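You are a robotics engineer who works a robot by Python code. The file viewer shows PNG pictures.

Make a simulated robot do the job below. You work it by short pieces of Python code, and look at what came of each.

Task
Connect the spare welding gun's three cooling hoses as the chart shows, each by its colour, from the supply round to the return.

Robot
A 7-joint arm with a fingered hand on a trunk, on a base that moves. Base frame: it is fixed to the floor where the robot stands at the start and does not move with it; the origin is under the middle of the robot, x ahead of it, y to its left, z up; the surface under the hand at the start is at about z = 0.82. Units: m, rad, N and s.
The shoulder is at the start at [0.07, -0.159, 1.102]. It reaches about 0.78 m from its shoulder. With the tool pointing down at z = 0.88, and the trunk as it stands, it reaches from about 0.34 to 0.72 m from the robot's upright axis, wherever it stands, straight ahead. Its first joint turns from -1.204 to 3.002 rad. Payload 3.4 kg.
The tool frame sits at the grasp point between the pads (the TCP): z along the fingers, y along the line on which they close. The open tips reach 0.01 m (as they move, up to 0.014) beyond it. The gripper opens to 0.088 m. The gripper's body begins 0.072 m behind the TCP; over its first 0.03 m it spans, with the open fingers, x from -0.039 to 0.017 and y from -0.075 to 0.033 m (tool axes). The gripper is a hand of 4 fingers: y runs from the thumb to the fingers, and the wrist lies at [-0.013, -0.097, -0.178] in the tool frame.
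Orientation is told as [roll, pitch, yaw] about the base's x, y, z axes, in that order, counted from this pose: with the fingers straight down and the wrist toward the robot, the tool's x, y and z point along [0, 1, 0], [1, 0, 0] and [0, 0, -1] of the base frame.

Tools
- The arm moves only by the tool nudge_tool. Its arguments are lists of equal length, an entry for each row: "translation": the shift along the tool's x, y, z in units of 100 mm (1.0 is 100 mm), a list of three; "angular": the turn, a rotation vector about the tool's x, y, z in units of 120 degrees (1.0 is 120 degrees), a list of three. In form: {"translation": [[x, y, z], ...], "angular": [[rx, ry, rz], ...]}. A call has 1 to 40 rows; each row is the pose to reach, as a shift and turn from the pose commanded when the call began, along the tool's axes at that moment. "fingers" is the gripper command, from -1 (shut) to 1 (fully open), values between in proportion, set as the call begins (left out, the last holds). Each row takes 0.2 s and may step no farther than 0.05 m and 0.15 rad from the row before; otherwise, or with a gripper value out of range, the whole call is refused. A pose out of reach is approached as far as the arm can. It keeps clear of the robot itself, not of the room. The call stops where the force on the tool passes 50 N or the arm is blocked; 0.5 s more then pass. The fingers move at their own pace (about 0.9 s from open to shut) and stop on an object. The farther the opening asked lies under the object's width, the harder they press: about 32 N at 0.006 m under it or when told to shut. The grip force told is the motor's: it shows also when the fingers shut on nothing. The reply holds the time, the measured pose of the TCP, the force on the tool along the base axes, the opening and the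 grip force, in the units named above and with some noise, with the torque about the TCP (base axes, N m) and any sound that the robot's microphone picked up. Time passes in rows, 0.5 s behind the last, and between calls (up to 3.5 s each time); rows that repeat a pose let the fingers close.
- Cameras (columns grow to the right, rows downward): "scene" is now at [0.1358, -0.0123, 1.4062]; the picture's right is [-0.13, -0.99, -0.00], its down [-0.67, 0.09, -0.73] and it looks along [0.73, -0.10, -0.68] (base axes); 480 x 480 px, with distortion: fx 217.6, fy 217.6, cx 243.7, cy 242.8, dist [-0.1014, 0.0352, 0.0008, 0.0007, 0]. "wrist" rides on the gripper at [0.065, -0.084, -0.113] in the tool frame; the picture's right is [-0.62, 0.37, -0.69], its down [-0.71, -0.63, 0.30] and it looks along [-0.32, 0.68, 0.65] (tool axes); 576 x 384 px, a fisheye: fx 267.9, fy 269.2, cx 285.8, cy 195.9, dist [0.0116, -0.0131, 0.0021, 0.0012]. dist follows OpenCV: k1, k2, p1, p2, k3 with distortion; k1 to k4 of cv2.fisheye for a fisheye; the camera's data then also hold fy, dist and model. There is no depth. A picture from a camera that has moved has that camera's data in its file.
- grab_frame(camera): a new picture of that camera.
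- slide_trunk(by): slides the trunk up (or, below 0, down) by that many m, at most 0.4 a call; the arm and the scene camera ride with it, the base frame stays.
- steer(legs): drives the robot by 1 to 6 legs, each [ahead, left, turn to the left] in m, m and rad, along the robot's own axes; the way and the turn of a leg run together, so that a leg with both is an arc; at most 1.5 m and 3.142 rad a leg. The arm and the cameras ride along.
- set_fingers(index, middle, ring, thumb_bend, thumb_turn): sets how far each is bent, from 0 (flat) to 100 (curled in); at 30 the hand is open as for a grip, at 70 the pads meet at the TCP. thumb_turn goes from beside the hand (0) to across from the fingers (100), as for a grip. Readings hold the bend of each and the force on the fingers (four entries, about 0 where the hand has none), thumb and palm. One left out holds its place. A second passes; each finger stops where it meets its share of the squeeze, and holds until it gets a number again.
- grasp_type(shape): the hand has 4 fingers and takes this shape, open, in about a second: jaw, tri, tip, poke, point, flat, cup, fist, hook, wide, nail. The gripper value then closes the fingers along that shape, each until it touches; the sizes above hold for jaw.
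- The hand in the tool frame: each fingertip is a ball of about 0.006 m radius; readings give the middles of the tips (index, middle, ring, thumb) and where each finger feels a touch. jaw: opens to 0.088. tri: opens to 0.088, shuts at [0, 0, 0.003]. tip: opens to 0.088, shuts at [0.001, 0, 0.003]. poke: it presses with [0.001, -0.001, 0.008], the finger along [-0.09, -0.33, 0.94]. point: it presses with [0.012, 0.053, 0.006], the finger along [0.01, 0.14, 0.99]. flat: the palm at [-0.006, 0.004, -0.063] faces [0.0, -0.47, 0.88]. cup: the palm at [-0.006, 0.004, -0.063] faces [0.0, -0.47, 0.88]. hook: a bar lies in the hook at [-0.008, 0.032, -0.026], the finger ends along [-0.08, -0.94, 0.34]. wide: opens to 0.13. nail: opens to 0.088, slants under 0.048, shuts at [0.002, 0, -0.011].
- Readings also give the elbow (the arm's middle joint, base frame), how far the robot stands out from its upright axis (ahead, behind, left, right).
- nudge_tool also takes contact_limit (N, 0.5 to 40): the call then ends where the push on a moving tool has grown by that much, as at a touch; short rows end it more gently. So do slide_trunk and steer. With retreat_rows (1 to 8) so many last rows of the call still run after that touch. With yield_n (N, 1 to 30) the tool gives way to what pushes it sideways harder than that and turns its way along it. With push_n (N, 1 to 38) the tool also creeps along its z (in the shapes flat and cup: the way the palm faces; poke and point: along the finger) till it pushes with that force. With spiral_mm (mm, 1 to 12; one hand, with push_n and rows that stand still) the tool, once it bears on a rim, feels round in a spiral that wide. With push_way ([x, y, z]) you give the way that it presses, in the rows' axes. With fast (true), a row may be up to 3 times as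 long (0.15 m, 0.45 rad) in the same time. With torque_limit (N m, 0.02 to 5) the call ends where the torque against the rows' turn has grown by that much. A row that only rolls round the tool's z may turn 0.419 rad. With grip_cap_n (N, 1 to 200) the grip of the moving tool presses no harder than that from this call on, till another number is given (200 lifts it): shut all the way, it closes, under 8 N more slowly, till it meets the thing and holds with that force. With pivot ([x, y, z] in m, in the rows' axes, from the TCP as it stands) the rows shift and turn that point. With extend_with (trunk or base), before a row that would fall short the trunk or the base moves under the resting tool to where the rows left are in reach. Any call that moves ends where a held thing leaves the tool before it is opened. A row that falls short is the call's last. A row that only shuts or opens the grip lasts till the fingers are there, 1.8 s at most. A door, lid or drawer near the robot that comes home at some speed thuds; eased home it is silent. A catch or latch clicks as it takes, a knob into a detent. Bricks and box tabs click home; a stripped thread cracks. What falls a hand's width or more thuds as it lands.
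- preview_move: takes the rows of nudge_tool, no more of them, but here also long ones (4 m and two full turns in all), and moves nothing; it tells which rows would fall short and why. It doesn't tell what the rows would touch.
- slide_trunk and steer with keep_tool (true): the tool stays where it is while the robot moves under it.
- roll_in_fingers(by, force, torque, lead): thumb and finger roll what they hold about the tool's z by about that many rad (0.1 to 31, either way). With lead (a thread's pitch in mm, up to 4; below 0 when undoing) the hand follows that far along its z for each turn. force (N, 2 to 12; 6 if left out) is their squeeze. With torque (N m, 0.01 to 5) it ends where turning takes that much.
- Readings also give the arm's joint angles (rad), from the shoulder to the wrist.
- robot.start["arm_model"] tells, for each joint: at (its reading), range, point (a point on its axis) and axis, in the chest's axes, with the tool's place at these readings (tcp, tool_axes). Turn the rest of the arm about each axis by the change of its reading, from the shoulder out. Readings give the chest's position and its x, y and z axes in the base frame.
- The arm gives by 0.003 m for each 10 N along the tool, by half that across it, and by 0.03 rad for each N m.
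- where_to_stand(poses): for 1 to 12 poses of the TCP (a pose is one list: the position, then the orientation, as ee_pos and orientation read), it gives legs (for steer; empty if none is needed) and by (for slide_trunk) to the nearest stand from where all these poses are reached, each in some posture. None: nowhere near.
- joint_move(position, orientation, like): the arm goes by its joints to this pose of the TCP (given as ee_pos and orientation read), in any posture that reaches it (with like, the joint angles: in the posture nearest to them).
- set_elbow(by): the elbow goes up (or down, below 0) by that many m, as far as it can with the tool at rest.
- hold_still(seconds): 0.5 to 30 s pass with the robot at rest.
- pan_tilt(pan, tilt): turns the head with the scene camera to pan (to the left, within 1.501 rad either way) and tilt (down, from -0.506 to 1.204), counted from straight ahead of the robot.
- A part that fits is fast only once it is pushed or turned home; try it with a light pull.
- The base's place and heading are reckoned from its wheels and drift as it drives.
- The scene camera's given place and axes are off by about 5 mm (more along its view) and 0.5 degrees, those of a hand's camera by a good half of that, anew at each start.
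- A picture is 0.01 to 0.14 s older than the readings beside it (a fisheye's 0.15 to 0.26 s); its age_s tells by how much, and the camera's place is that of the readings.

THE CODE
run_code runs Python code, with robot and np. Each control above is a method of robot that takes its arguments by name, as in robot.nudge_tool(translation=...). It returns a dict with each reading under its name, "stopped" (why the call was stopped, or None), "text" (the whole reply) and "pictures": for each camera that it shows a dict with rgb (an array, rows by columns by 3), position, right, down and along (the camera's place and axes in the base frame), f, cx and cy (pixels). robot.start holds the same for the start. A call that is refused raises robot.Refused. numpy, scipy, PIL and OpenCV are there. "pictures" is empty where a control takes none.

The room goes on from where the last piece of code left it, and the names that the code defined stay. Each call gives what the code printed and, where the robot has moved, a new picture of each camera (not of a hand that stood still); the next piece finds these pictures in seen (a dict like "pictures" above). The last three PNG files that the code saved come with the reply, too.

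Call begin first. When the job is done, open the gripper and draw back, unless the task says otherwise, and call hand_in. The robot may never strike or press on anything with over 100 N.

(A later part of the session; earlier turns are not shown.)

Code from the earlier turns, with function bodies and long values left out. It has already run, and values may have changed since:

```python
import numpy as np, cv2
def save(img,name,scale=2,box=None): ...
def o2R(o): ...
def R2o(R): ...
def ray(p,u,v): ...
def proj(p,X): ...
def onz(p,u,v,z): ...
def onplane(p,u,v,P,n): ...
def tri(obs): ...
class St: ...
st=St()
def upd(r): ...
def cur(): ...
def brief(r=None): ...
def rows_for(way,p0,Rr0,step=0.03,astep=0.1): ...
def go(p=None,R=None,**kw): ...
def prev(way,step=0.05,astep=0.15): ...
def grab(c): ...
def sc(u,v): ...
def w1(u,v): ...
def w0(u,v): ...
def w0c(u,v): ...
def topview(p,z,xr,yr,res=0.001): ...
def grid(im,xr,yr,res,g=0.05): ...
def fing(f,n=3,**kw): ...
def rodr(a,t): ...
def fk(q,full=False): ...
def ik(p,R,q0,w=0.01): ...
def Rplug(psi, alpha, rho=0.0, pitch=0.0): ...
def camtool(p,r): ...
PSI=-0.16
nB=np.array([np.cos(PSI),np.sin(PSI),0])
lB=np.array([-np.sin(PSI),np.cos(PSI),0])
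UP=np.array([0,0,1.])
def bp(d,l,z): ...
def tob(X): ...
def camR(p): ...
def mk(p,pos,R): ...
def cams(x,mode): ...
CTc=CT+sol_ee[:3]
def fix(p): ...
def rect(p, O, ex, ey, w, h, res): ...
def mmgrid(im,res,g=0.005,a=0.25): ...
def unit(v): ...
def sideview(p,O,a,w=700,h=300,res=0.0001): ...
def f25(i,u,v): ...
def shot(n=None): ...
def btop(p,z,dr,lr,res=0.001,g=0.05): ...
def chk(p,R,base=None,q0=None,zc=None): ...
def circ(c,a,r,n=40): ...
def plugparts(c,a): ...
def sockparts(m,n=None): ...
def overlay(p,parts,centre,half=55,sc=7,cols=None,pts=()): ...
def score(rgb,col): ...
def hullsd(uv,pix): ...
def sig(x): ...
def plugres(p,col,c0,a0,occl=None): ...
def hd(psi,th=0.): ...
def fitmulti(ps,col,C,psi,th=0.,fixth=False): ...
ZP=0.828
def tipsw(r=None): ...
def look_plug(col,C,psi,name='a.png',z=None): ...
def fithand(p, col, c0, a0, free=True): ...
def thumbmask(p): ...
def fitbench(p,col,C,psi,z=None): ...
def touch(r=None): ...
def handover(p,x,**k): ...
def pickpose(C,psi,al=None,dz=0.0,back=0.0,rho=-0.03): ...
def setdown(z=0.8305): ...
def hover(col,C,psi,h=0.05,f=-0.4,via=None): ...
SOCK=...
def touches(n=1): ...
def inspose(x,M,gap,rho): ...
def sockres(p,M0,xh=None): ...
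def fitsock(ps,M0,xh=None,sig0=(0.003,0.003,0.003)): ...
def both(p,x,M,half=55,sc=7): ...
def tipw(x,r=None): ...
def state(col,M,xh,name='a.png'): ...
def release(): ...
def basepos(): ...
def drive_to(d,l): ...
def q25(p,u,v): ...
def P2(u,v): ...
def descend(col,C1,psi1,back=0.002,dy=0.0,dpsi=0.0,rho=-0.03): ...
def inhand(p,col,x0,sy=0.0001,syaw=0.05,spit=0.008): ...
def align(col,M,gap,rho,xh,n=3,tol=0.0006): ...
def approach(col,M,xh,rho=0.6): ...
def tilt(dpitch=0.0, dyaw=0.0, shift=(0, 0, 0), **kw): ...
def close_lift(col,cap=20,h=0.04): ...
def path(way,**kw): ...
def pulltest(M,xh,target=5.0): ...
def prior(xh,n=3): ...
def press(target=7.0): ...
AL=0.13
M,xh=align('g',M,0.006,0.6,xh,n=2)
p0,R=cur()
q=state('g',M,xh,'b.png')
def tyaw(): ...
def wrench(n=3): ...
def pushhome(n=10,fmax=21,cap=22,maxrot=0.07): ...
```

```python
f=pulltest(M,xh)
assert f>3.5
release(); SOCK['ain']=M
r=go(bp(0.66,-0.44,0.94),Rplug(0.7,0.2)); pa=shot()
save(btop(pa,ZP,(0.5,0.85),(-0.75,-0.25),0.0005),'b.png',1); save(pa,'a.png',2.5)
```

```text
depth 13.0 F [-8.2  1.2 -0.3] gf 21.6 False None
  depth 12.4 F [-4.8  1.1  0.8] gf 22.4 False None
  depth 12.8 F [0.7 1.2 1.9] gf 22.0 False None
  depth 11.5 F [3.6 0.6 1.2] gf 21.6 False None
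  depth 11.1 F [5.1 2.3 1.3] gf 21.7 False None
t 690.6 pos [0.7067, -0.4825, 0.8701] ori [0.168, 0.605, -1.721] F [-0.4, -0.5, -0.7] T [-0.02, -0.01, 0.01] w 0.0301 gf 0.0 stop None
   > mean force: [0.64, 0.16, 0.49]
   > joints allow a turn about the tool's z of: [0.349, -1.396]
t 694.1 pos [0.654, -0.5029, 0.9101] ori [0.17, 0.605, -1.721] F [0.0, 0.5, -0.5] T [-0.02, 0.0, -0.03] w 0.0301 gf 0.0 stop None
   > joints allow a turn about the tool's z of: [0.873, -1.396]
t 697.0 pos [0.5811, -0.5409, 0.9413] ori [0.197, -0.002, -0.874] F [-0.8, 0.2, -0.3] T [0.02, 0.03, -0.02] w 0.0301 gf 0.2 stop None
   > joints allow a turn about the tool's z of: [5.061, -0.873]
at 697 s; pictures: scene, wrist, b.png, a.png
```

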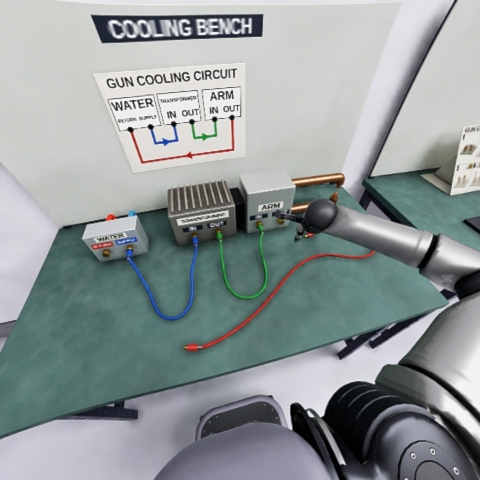

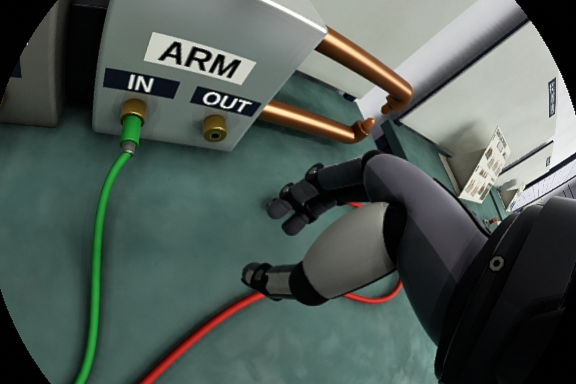

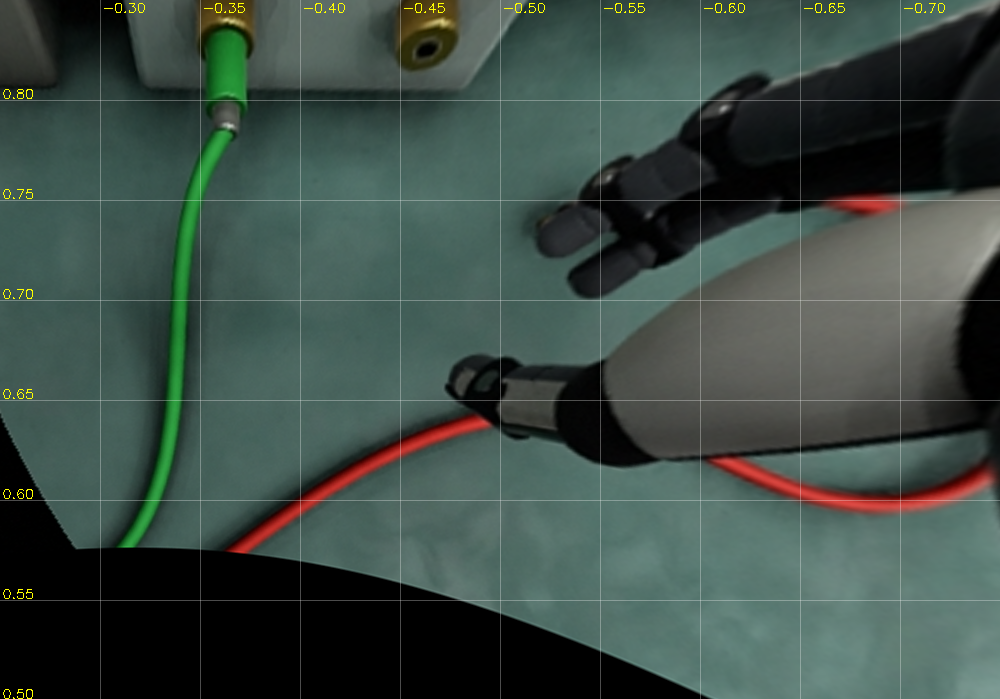

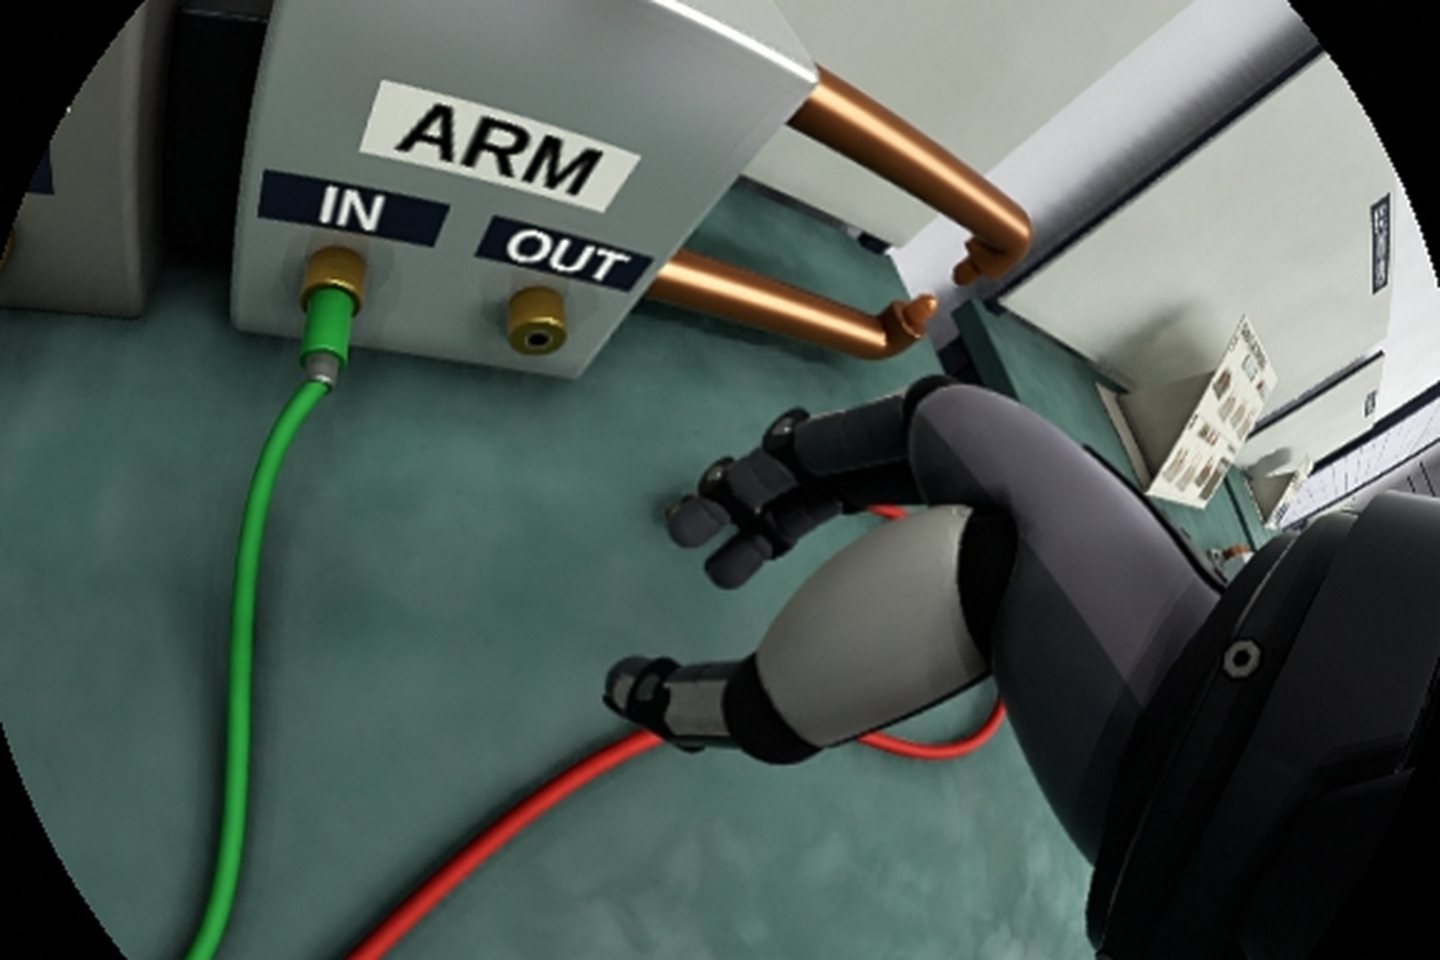

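```python
C=bp(0.744,-0.548,ZP); psi=1.75+PSI
pk=pickpose(C,psi); ins=inspose(np.array([.003,0,.003,0,AL]),bp(0.794,-0.445,0.869),-0.016,0.6)
for l in (-0.3,-0.36,-0.42,-0.5):
    for nm,(p,R) in (('pick',pk),('ins',ins)):
        q,e,m,el=chk(p,R,base=(0.13,l,0),q0=np.array([1.7,0.8,1.3,1.5,1.2,1.0,-2.0])); print(l,nm,q.round(2),round(e,3),round(m,2))
print(st.r['chest position'],st.r['joint angles'])
```

```text
-0.3 pick [ 1.48  0.96  1.31  1.32  1.59  0.55 -2.91] 0.0 0.09
-0.3 ins [ 1.61  0.4   1.22  0.81  1.74  1.28 -1.1 ] 0.0 0.72
-0.36 pick [ 1.73  0.8   0.91  1.41  1.52  0.4  -2.55] 0.0 0.45
-0.36 ins [ 1.6   0.28  1.24  0.78  1.73  1.3  -1.01] 0.0 0.68
-0.42 pick [ 1.77  0.66  0.86  1.45  1.32  0.41 -2.22] 0.0 0.79
-0.42 ins [ 1.57  0.12  1.29  0.66  1.7   1.33 -0.96] 0.0 0.52
-0.5 pick [ 1.74  0.48  0.9   1.43  1.17  0.48 -1.94] 0.0 0.88
-0.5 ins [ 1.48 -0.23  1.51  0.21  1.5   1.38 -1.04] 0.03 0.17
[0.1092, -0.1642, 1.1217] [1.983, 1.276, 1.075, 1.944, 1.0, 1.173, -1.55]
at 697 s; pictures: none, as the robot has not moved
```

```python
go(bp(0.60,-0.34,1.0),Rplug(0.9,AL))
drive_to(0.13,-0.365)
p,R=pickpose(C,psi); prev([(p+[0,0,0.05]-0.02*R[:,1],R),(p,R)])
q=shot(); save(btop(q,ZP,(0.5,0.9),(-0.8,-0.3),0.0005),'b.png',1)
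```

```text
t 698.9 pos [0.5391, -0.4305, 0.9991] ori [0.132, 0.0, -0.673] F [-0.3, -0.2, -0.7] T [0.02, 0.02, 0.0] w 0.0301 gf 0.0 stop None
   > joints allow a turn about the tool's z of: [5.061, -1.047]
t 701.0 pos [0.5034, -0.648, 0.9992] ori [0.132, 0.002, -0.667] F [0.6, 0.0, -0.5] T [0.03, 0.03, 0.04] w 0.0301 gf 0.1 stop None
base (array([ 0.1297, -0.3628]), 0.0010000000000000009)
every row is in reach
fingertips at the last pose, as now bent (base frame): [[0.669, -0.652, 0.829], [0.669, -0.667, 0.827], [0.641, -0.687, 0.873], [0.625, -0.66, 0.827]]
at 701 s; pictures: scene, wrist, b.png
```

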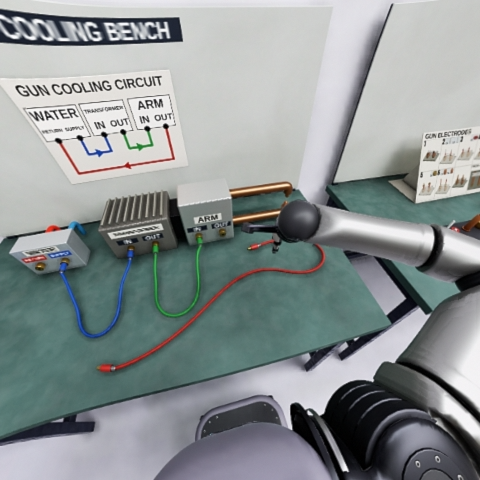

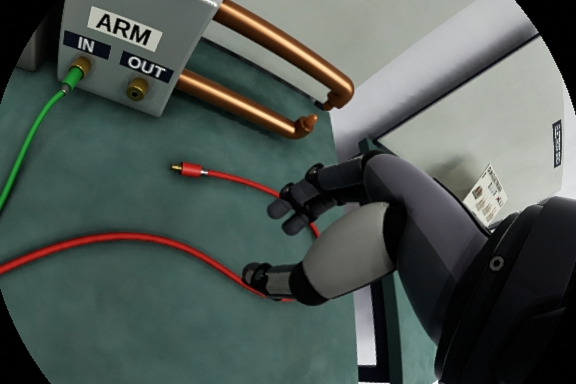

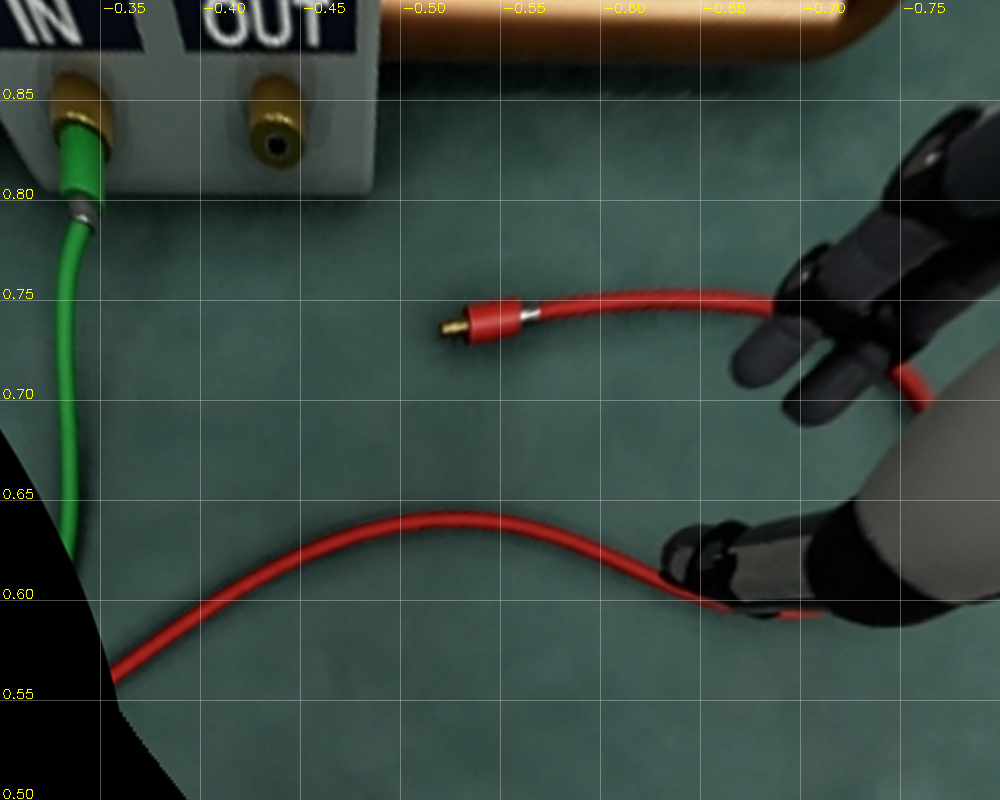

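```python
C,psi,e=fitbench(q,'r',bp(0.740,-0.546,ZP),1.73+PSI); print(tob(C),psi-PSI,e)
C1,psi1=hover('r',C,psi,f=-0.42)
assert np.linalg.norm(C1-C)<0.008
C3,psi3=descend('r',C1,psi1,back=0.003,rho=-0.03); press(4.5)
```

```text
[ 0.7396 -0.5469  0.828 ] 1.7447345793876368 0.15694659077446332
t 703.4 pos [0.6238, -0.6565, 0.8815] ori [0.129, -0.025, 0.012] F [0.2, -0.4, -0.6] T [0.0, 0.01, 0.04] w 0.0238 gf 0.1 stop None
   > joints allow a turn about the tool's z of: [2.443, -0.175]
fit [ 0.6454 -0.6584  0.828 ] 1.588 moved mm 2.5 rms 0.17
fit [ 0.6457 -0.6592  0.828 ] 1.596 moved mm 0.9 rms 0.17
t 709.8 pos [0.6471, -0.6614, 0.8302] ori [0.124, -0.034, 0.03] F [-0.4, -1.0, 2.7] T [0.02, 0.05, 0.0] w 0.0252 gf 0.0 stop stopped in row 13: the force on the tool changed by as much as was asked; the commanded pose now lies on the row's line, as far along as the tool got
   > touch: [-, -, -, [-0.0047, -0.0207, 0.0102]]
   > joints allow a turn about the tool's z of: [2.094, 0.0]
   > stopped in row 13: the force on the tool changed by as much as was asked; the commanded pose now lies on the row's line, as far along as the tool got
fit [ 0.6464 -0.6587  0.828 ] 1.627 moved mm 0.8 rms 0.17
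plug in tool [ 0.0023 -0.0006  0.0025] dpsi 0.03146957291889407
t 710.3 pos [0.647, -0.6613, 0.8302] ori [0.124, -0.034, 0.03] F [0.8, 0.0, 2.0] T [-0.02, 0.02, 0.04] w 0.0252 gf 0.3 stop None
   > mean force: [0.19, -0.13, 2.22]
   > touch: [-, [-0.0096, 0.0173, 0.0099], -, [-0.0051, -0.0212, 0.0084]]
[0.829  0.8274 0.8722 0.8271]
t 712.5 pos [0.6466, -0.662, 0.8305] ori [0.131, -0.028, 0.029] F [-0.2, -0.1, 4.0] T [-0.03, 0.03, -0.01] w 0.0265 gf 0.1 stop None
   > mean force: [0.37, -0.16, 3.6]
   > touch: [-, [-0.0113, 0.0177, 0.0103], -, [-0.0049, -0.0205, 0.0093]]
   > joints allow a turn about the tool's z of: [2.094, 0.0]
at 713 s; pictures: scene, wrist, a.png
```

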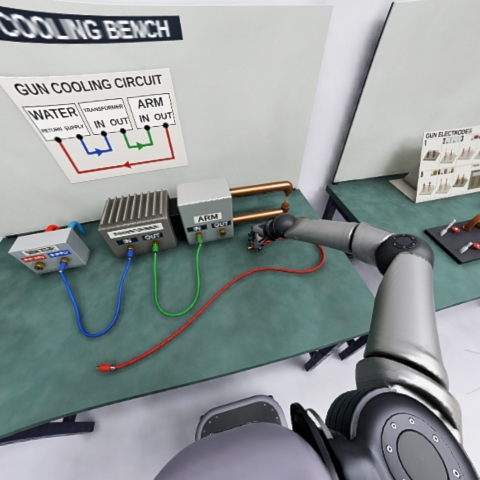

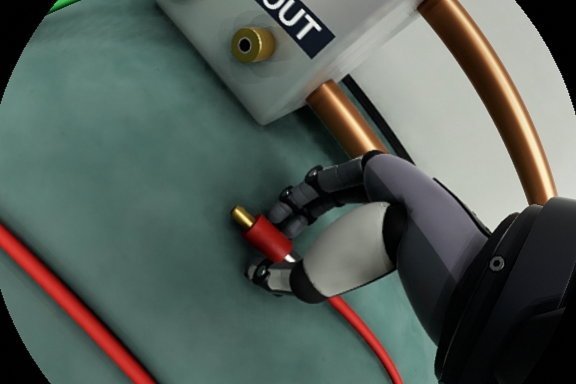

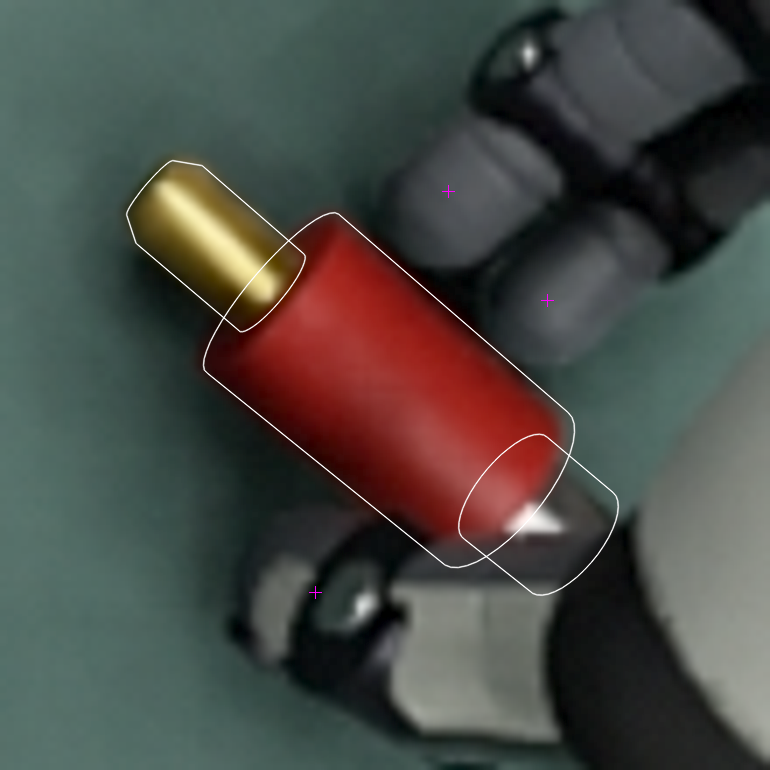

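```python
xh=close_lift('r')
assert st.r['grip_force']>8
way=[(bp(0.70,-0.50,0.885),Rplug(0.9,AL)),(bp(0.70,-0.45,0.88),Rplug(0.0,AL,0.1))]
prev(way); r=path(way,step=0.012,astep=0.08)
```

```text
t 715.1 pos [0.6471, -0.6619, 0.8304] ori [0.131, -0.03, 0.031] F [0.2, -0.4, 3.5] T [-0.02, -0.01, -0.01] w 0.0103 gf 20.2 stop None
   > mean force: [0.22, 0.56, 4.18]
   > touch: [[0.0071, 0.0081, 0.0027], [-0.0093, 0.0074, 0.0043], -, [0.0, -0.0087, 0.0024]]
   > joints allow a turn about the tool's z of: [2.094, 0.0]
in hand [ 0.0017  0.001   0.0024 -0.0326  0.1248] tip [0.0273 0.0002 0.0057] rms 0.193
  centre height on bench 0.828234961398685
t 718.1 pos [0.6462, -0.6629, 0.8664] ori [0.131, -0.028, 0.031] F [-0.3, 0.3, 0.0] T [-0.03, -0.01, 0.0] w 0.0111 gf 14.2 stop None
   > touch: [[0.0077, 0.008, 0.0027], [-0.0078, 0.0079, 0.0023], -, [0.0002, -0.0093, 0.0018]]
   > joints allow a turn about the tool's z of: [2.094, 0.0]
touch [ 0.0063  0.0081  0.0022 -0.008   0.0072  0.0017  0.0002 -0.0091  0.0026] yaw by touch 0.063 y0 0.0006
in hand [0.0015 0.0006 0.0021 0.003  0.1329] tip [0.027  0.0007 0.0056] rms 0.189
every row is in reach
fingertips at the last pose, as now bent (base frame): [[0.626, -0.566, 0.878], [0.612, -0.565, 0.876], [0.591, -0.557, 0.934], [0.62, -0.541, 0.88]]
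t 725.0 pos [0.6207, -0.5533, 0.8815] ori [0.135, 0.101, -1.573] F [0.5, 1.0, -0.9] T [0.0, 0.05, 0.0] w 0.0114 gf 13.5 stop None
   > touch: [[0.0055, 0.0078, 0.002], [-0.0088, 0.0084, 0.0022], -, [-0.0009, -0.0087, 0.0031]]
   > joints allow a turn about the tool's z of: [1.571, -1.92]
at 725 s; pictures: scene, wrist, a.png
```

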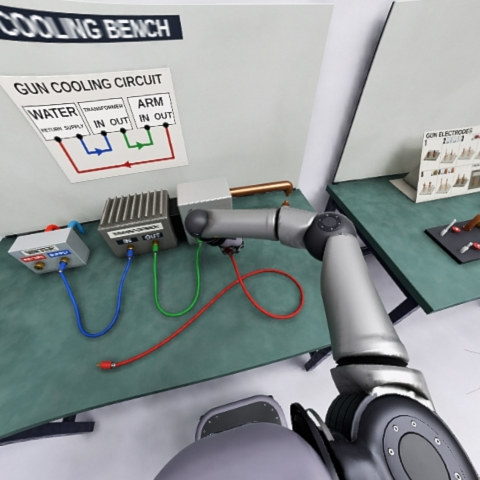

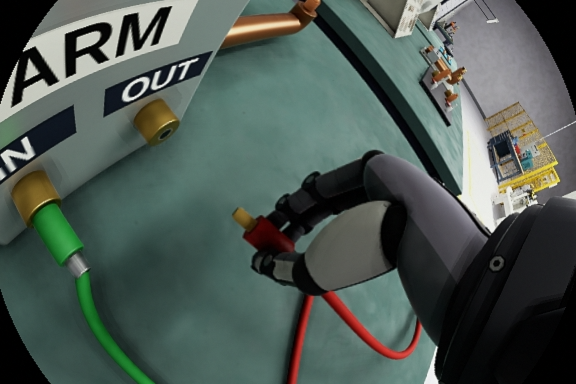

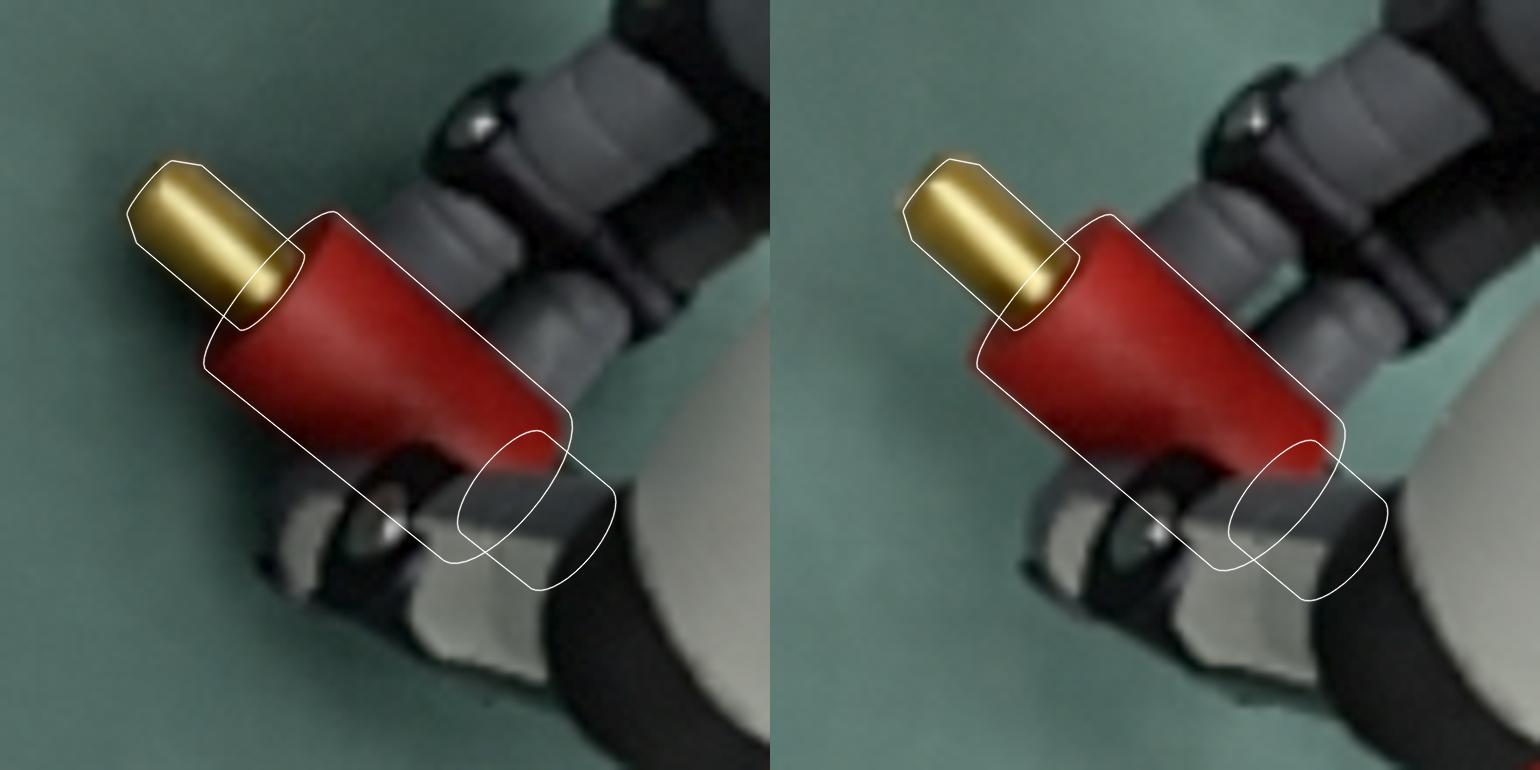

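```python
M=bp(0.793,-0.445,0.8688)
M,xh=approach('r',M,xh)
M[2]=0.8685
M,xh=align('r',M,0.006,0.6,xh,n=2)
```

```text
touch [ 0.008   0.0081  0.0029 -0.0083  0.0081  0.0022  0.     -0.009   0.0022] yaw by touch -0.002 y0 0.0006
in hand [ 0.0017  0.0007  0.0023 -0.0496  0.1383] tip [ 0.0273 -0.0006  0.0058] rms 0.203
t 728.4 pos [0.6393, -0.5549, 0.8699] ori [0.13, 0.103, -1.782] F [-0.4, 0.7, 0.0] T [0.01, 0.02, 0.04] w 0.0106 gf 13.5 stop None
   > touch: [[0.0077, 0.0087, 0.0041], [-0.0072, 0.0073, 0.0018], -, [0.0014, -0.0092, 0.0024]]
   > joints allow a turn about the tool's z of: [0.698, -2.269]
t 731.5 pos [0.6563, -0.5573, 0.8711] ori [0.106, 0.599, -1.79] F [0.0, 0.2, 0.0] T [-0.03, 0.01, 0.0] w 0.0106 gf 14.4 stop None
   > touch: [[0.0079, 0.0078, 0.0031], [-0.0073, 0.0069, 0.0023], -, [0.0012, -0.0091, 0.003]]
   > joints allow a turn about the tool's z of: [0.698, -3.316]
in hand [ 0.0022  0.0006  0.0023 -0.0017  0.1362] tip [0.0277 0.0006 0.0059] rms 0.2
socket [ 0.7912 -0.4449  0.8689] shift mm [-1.8  0.1  0.1] rad 0.0116 rms 0.112
socket [ 0.7895 -0.4437  0.8689] shift mm [-3.5  1.3  0.1] rad 0.0116 rms 0.07
socket [ 0.79   -0.4437  0.8713] shift mm [-3.   1.3  2.5] rad 0.0114 rms 0.12
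touch [ 0.0062  0.0078  0.0034 -0.0069  0.0072  0.0022  0.0001 -0.0091  0.0023] yaw by touch 0.046 y0 0.0005
in hand [ 0.0014  0.0005  0.0022 -0.0229  0.1388] tip [ 0.027  -0.0001  0.0058] rms 0.166
socket [ 0.789  -0.4439  0.8685] shift mm [-1.  -0.2  0. ] rad 0.0116 rms 0.081
   tip - mouth (d,l,z) mm [-6.8  1.1  3. ] axis [0.9997 0.0228 0.0079] camera [ 0.8021 -0.4428  1.0185]
in hand [ 0.0019  0.0005  0.0022 -0.0152  0.1393] tip [0.0274 0.0001 0.0058] rms 0.202
socket [ 0.789  -0.444   0.8686] shift mm [-0.  -0.1  0. ] rad 0.0116 rms 0.098
   tip - mouth (d,l,z) mm [-5.8  0.7 -1.3] axis [ 0.9999 -0.0097 -0.0032] camera [ 0.8036 -0.4453  1.0141]
at 737 s; pictures: scene, wrist, a.png
```

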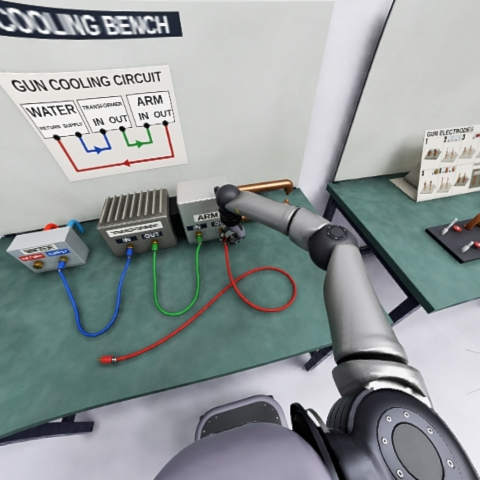

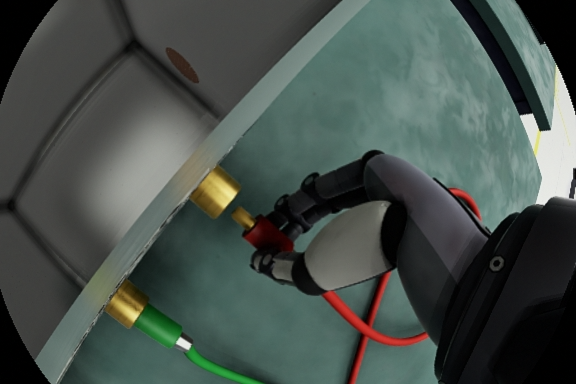

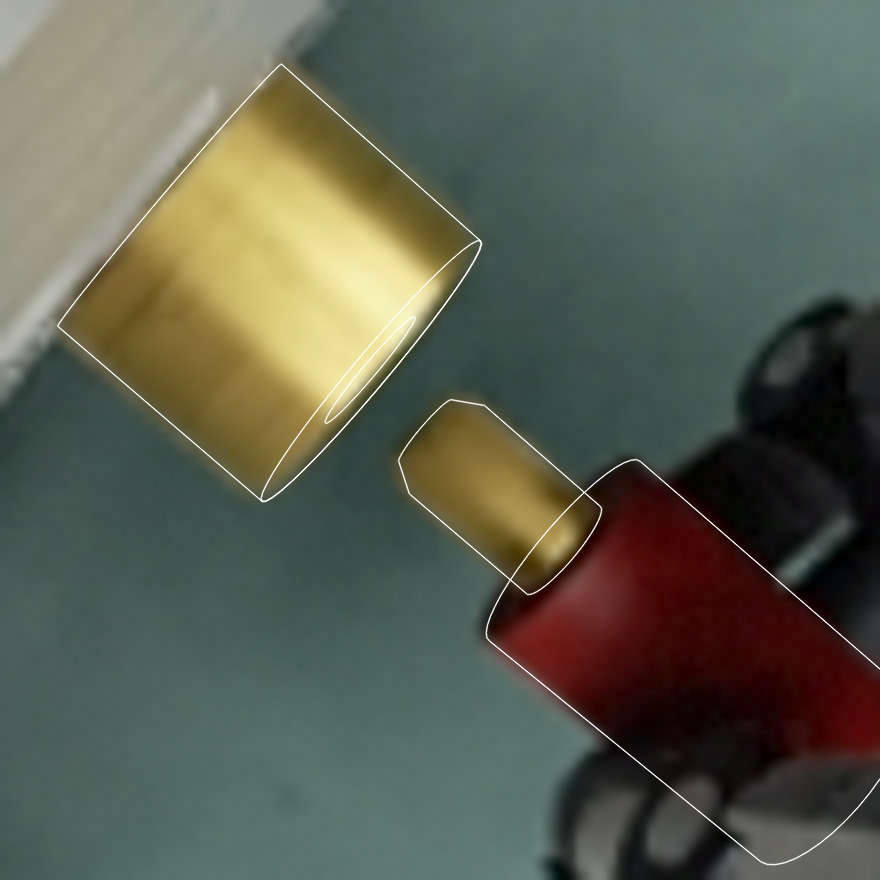

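```python
p0,R=cur(); go(p0+0.0004*UP-0.0005*lB,R,step=0.001,quiet=True); print(tob(tipw(xh)[0]-M)*1000)
p0,R=cur(); r=go(p0+0.014*nB,R,step=0.001,contact_limit=5)
q=state('r',M,xh,'b.png'); print('camera',tob(q['position'])); wrench(4)
```

```text
[-5.7735  0.7181 -1.3152]
t 739.5 pos [0.6817, -0.5594, 0.868] ori [0.125, 0.609, -1.761] F [-1.8, 0.3, 0.7] T [0.02, -0.02, -0.02] w 0.0095 gf 20.4 stop stopped in row 10: the force on the tool changed by as much as was asked; the commanded pose now lies on the row's line, as far along as the tool got
   > touch: [[0.0058, 0.0075, 0.0032], [-0.0093, 0.0068, 0.0017], -, [0.0004, -0.0095, 0.0023]]
   > joints allow a turn about the tool's z of: [0.349, -3.142]
   > stopped in row 10: the force on the tool changed by as much as was asked; the commanded pose now lies on the row's line, as far along as the tool got
tip - mouth mm [ 1.2  0.7 -2.4] meanF [-3.1  0.2  0.5] gf 20.1 touch [[0.0058, 0.0083, 0.0024], [-0.009, 0.0069, 0.0019], None, [-0.0005, -0.0084, 0.0017]]
camera [ 0.8106 -0.4456  1.013 ]
F [-2.6  0.2  0.1] T [-0.01  -0.005  0.008] tip-mouth [ 1.5  0.4 -2.6] gf 19.3 ori [0.125, 0.607, -1.761] yaw in hand 0.06 camz 1.0129
at 742 s; pictures: scene, wrist, b.png
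```

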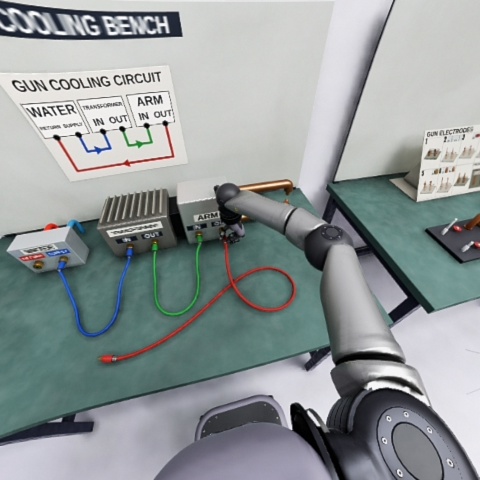

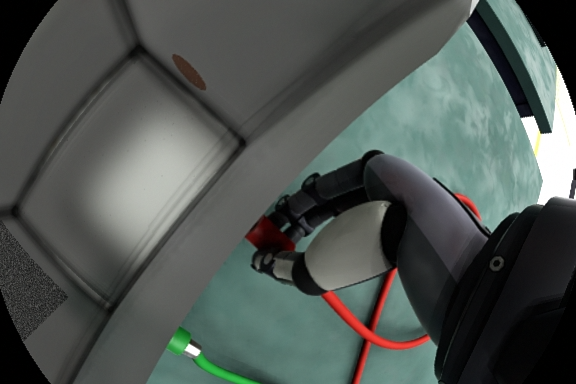

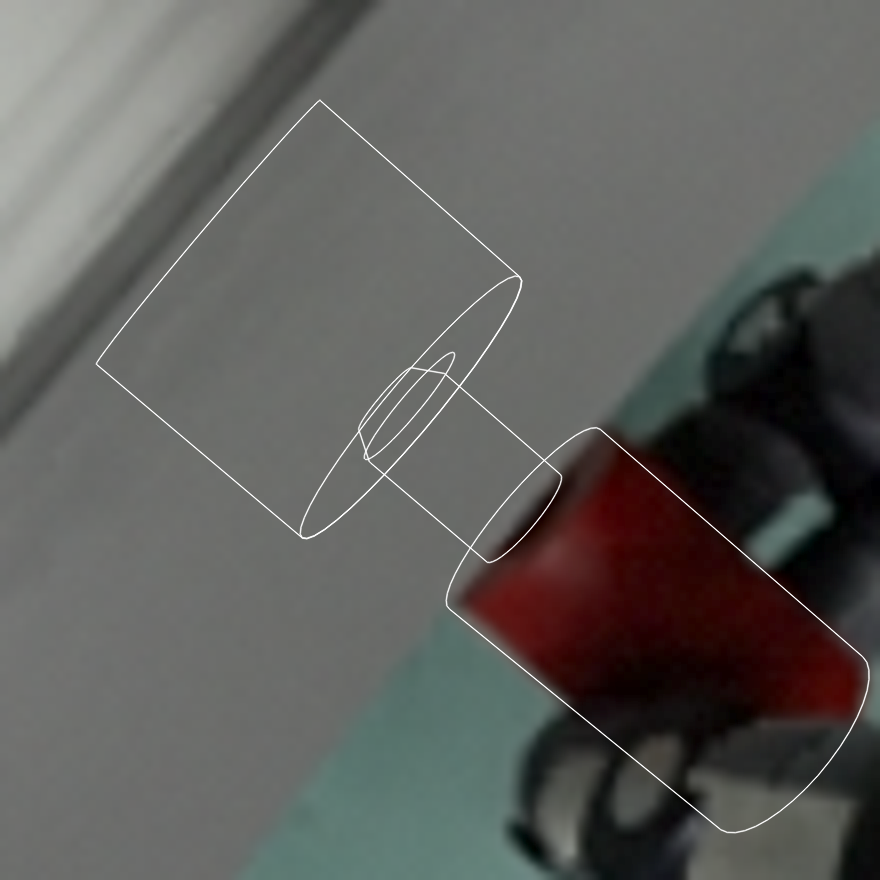

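```python
print(M,xh,tob(M))
print(cur())
```

```text
[ 0.7082 -0.564   0.8686] [ 0.0019  0.0005  0.0022 -0.0152  0.1393] [ 0.789  -0.444   0.8686]
(array([ 0.682 , -0.5598,  0.8679]), array([[ 0.9609, -0.1553,  0.2294],
       [-0.2574, -0.8066,  0.5322],
       [ 0.1024, -0.5704, -0.815 ]]))
at 742 s; pictures: none, as the robot has not moved
```

```python
p0,R=cur(); go(p0-0.006*nB+0.0012*UP,R,step=0.002,quiet=True,hold=2)
wrench(3)
q=state('r',M,xh)
xh2=inhand(q,'r',prior(xh)); print(xh2)
M1=fitsock([q],M,xh2,sig0=(0.002,0.002,0.0002)); print(tob(M1), tob(tipw(xh2)[0]-M1)*1000)
save(both(q,xh2,M1,half=55,sc=8),'a.png',1)
save(q['rgb'],'b.png',2)
```

```text
F [ 0.2  0.  -0.2] T [-0.007 -0.023 -0.011] tip-mouth [-3.1  0.6  1. ] gf 14.1 ori [0.125, 0.607, -1.761] yaw in hand 0.04 camz 1.0164
tip - mouth mm [-3.1  0.6  1. ] meanF [-0.2  0.3 -0.6] gf 14.3 touch [[0.0063, 0.0084, 0.0028], [-0.0084, 0.0068, 0.0015], None, [-0.0014, -0.0091, 0.0015]]
touch [ 0.0065  0.0079  0.0026 -0.0074  0.007   0.0016 -0.0003 -0.0091  0.0018] yaw by touch 0.064 y0 0.0005
in hand [ 0.001   0.0005  0.0022 -0.0105  0.1384] tip [0.0265 0.0002 0.0058] rms 0.199
[ 0.001   0.0005  0.0022 -0.0105  0.1384]
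socket [ 0.7899 -0.4431  0.8687] shift mm [0.9 0.9 0.1] rad 0.0117 rms 0.143
[ 0.7899 -0.4431  0.8687] [-4.9303 -0.3039  0.693 ]
at 747 s; pictures: scene, wrist, a.png, b.png
```

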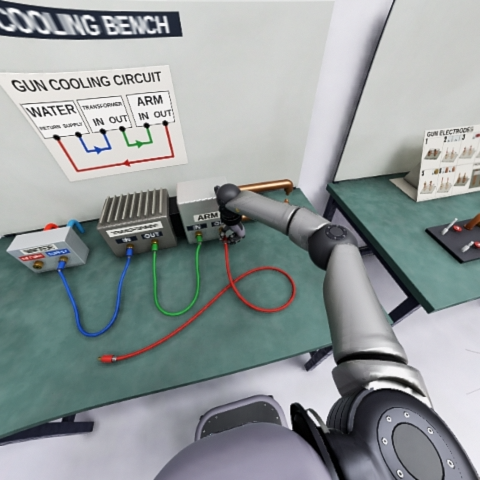

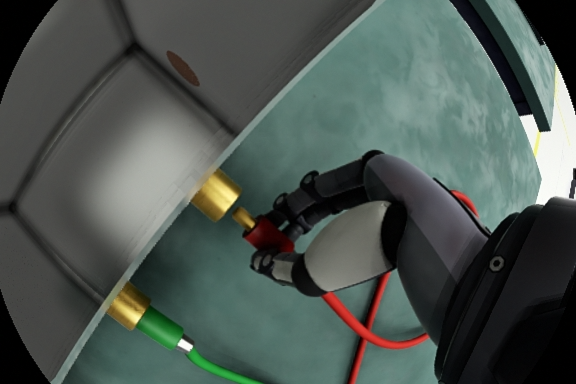

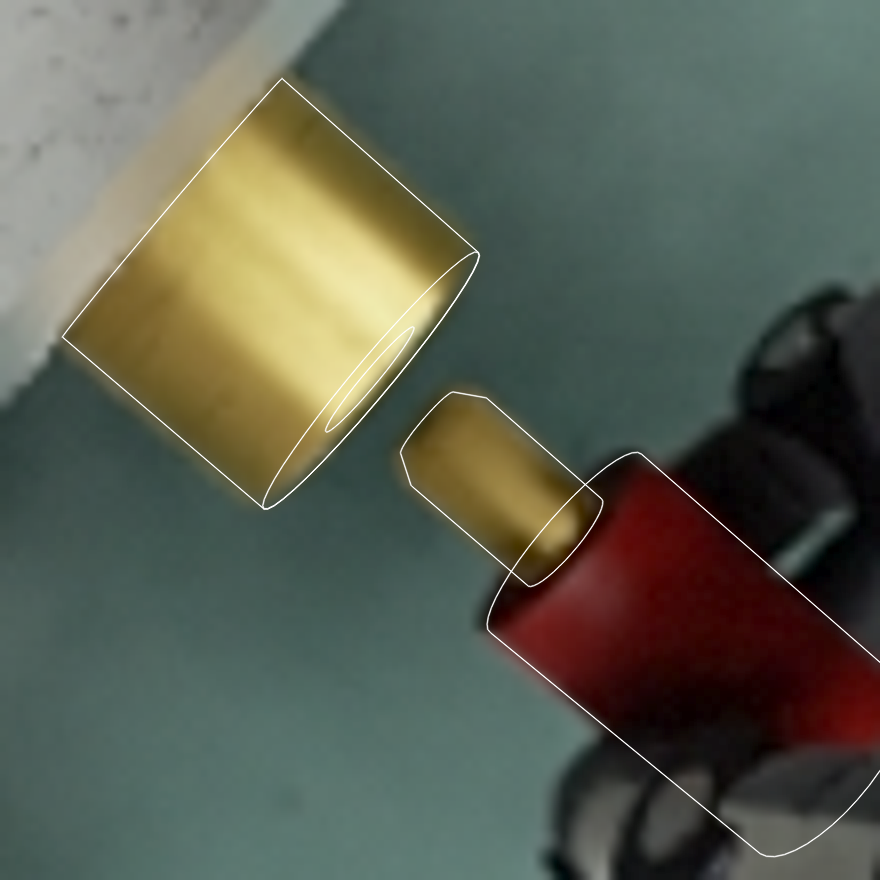

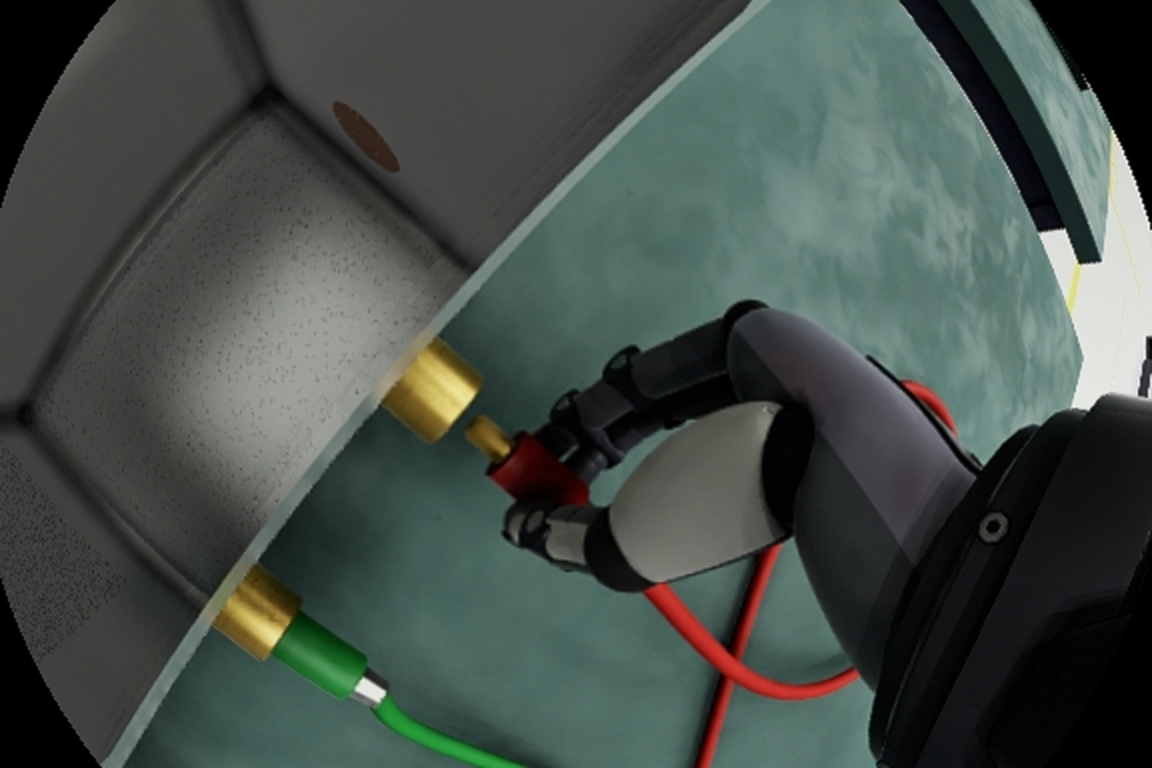

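```python
M=M1.copy(); xh=xh2.copy()
p0,R=cur(); r=go(p0+0.012*nB,R,step=0.001,contact_limit=5)
wrench(3)
```

```text
t 750.2 pos [0.6861, -0.56, 0.87] ori [0.125, 0.607, -1.761] F [-1.3, 1.2, -0.1] T [0.04, -0.04, 0.01] w 0.0094 gf 19.6 stop stopped in row 12: the force on the tool changed by as much as was asked; the commanded pose now lies on the row's line, as far along as the tool got
   > touch: [[0.0079, 0.0076, 0.0017], [-0.0082, 0.0076, 0.0021], -, [-0.0004, -0.0087, 0.0021]]
   > joints allow a turn about the tool's z of: [0.349, -1.745]
   > stopped in row 12: the force on the tool changed by as much as was asked; the commanded pose now lies on the row's line, as far along as the tool got
F [-3.1  0.5  0. ] T [-0.019  0.001  0.025] tip-mouth [ 3.8 -0.  -0.7] gf 19.5 ori [0.125, 0.607, -1.761] yaw in hand 0.01 camz 1.0150
at 752 s; pictures: scene, wrist
```

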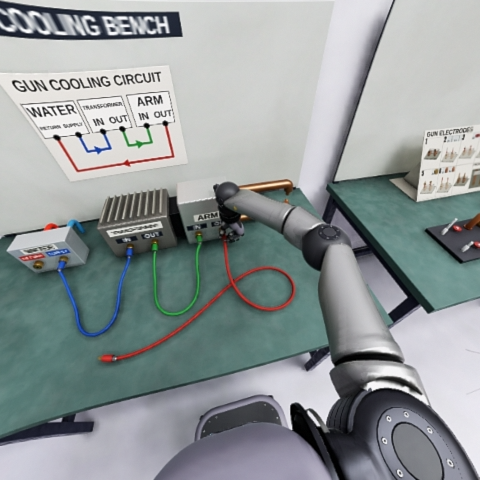

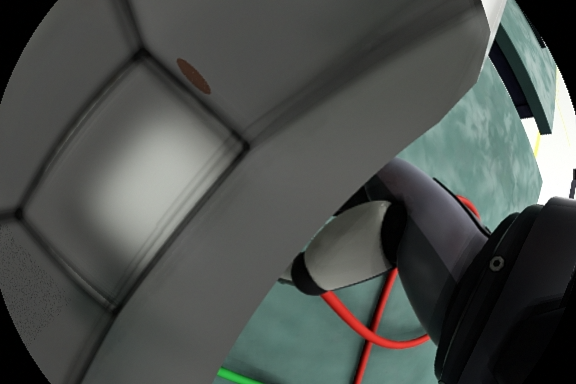

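```python
print(pushhome())
```

```text
F [-3.8  0.2 -0.6] T [-0.021 -0.014 -0.023] tip-mouth [ 4.9 -1.6 -1.8] gf 21.8 ori [0.125, 0.607, -1.762] yaw in hand 0.09 camz 1.0138
F [-6.   0.1 -0.8] T [ 0.003 -0.014  0.01 ] tip-mouth [ 5.7 -0.2 -1.1] gf 22.1 ori [0.123, 0.607, -1.761] yaw in hand 0.08 camz 1.0145
F [-9.6 -0.2 -0.9] T [ 0.002 -0.019 -0.014] tip-mouth [ 8.2 -1.9 -1.8] gf 21.6 ori [0.121, 0.603, -1.765] yaw in hand 0.07 camz 1.0138
F [-11.7   0.6  -0.8] T [-0.014 -0.026  0.01 ] tip-mouth [ 8.6 -2.3 -1.9] gf 21.5 ori [0.121, 0.603, -1.763] yaw in hand -0.04 camz 1.0136
F [-15.4   0.4  -0.9] T [-0.012 -0.042 -0.011] tip-mouth [ 8.6 -0.7 -2.3] gf 22.1 ori [0.126, 0.601, -1.762] yaw in hand 0.05 camz 1.0134
   heard : snap
F [-12.7  -0.    0.3] T [-0.     0.003  0.016] tip-mouth [13.6 -1.5 -1.6] gf 22.1 ori [0.154, 0.599, -1.748] yaw in hand 0.05 camz 1.0146
True
at 771 s; pictures: scene, wrist
```

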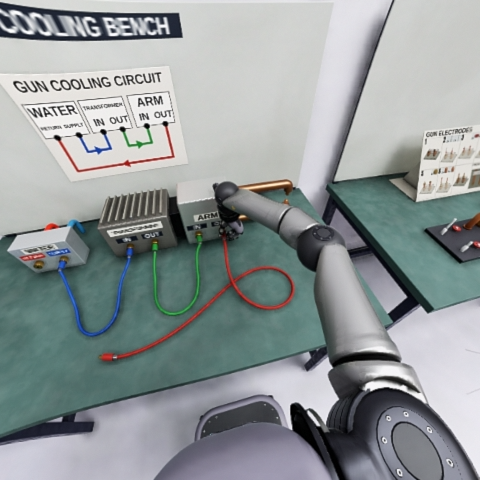

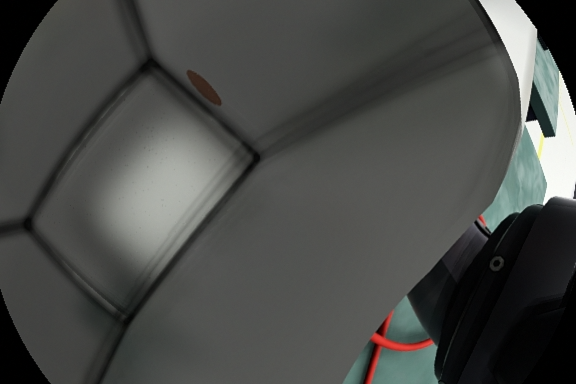

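```python
f=pulltest(M,xh); print(f)
if f>3.5: release()
```

```text
depth 13.1 F [-9.2 -0.1  0.8] gf 22.5 False None
  depth 12.6 F [-6.9 -0.2 -0.1] gf 22.3 False None
  depth 11.1 F [-2.4  1.2  1.3] gf 21.7 False None
  depth 10.5 F [1.8 1.1 2.5] gf 21.9 False None
  depth 10.1 F [5.4 1.  2.1] gf 22.3 False None
5.4173177824737095
t 779.2 pos [0.6927, -0.5609, 0.8703] ori [0.161, 0.601, -1.746] F [0.7, -0.1, -0.8] T [0.0, -0.03, -0.02] w 0.0313 gf 0.0 stop None
   > mean force: [0.72, 0.07, 0.24]
   > joints allow a turn about the tool's z of: [0.349, -2.967]
t 782.8 pos [0.641, -0.5828, 0.9076] ori [0.165, 0.603, -1.745] F [-0.9, 0.0, 0.9] T [0.0, -0.02, 0.01] w 0.0313 gf 0.0 stop None
   > joints allow a turn about the tool's z of: [1.047, -1.745]
at 783 s; pictures: scene, wrist
```

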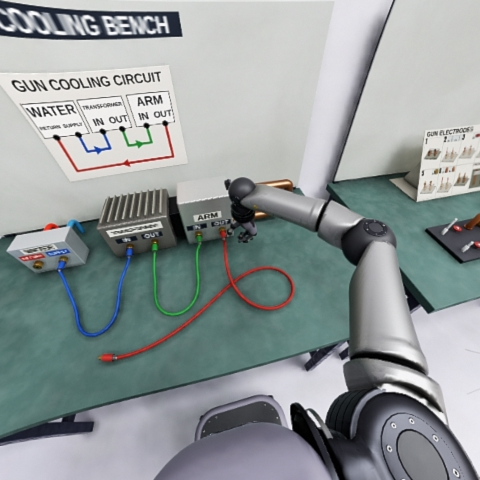

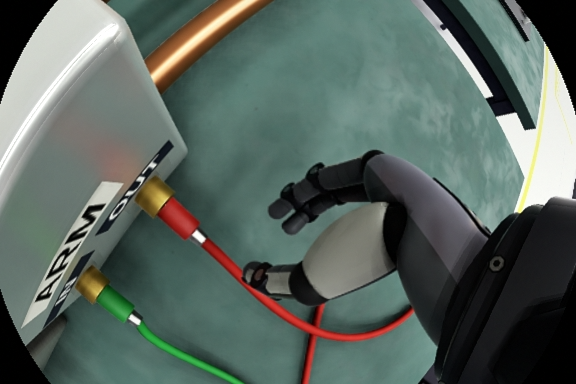

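```python
p0,R=cur()
go(p0-0.06*nB+0.05*UP,R,step=0.02)
s=grab('scene')
im=btop(s,0.824,(0.34,0.85),(-0.85,0.45),0.001)
save(im,'a.png',1)
print(basepos()); print(st.r['text'])
```

```text
t 784.1 pos [0.5811, -0.5716, 0.9577] ori [0.166, 0.602, -1.744] F [-0.1, 0.4, 0.2] T [0.03, 0.01, 0.0] w 0.0313 gf 0.0 stop None
   > joints allow a turn about the tool's z of: [4.538, -1.92]
(array([ 0.1297, -0.3629]), 0.0010000000000000009)
clock: 784.1
ee_pos: [0.5811, -0.5716, 0.9577]
orientation: [0.166, 0.602, -1.744]
force: [-0.1, 0.4, 0.2]
ft_torque: [0.03, 0.01, 0.0]
gripper_width: 0.0313
grip_force: 0.0
shape: tri
bend: [56.0, 56.0, 95.0, 56.0, 100.0]
finger forces: [0.0, 0.0, 0.0, 0.0, 0.0, 0.0]
fingertips: [[0.0068, 0.0211, 0.0025], [-0.0068, 0.022, 0.0031], [-0.0209, -0.0059, -0.0477], [-0.0002, -0.0226, 0.0035]]
joint angles: [1.749, 0.792, 1.459, 1.696, 1.56, 1.531, -0.555]
elbow: [0.3026, -0.7572, 1.1521]
joints allow a turn about the tool's z of: [4.538, -1.92]
trunk travel left (down, up): [-0.739, 0.101]
robot x, y, heading: [0.0702, -0.3789, -0.159]
stands out: [0.594, 0.243, 0.248, 0.407]
chest position: [0.0737, -0.3829, 1.1161]
chest axes: [[0.9882, -0.1531, -0.0008], [0.1531, 0.9882, 0.0012], [0.0006, -0.0013, 1.0]]
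head pan, tilt: [-0.251, 0.85]
at 784 s; pictures: scene, wrist, a.png
```

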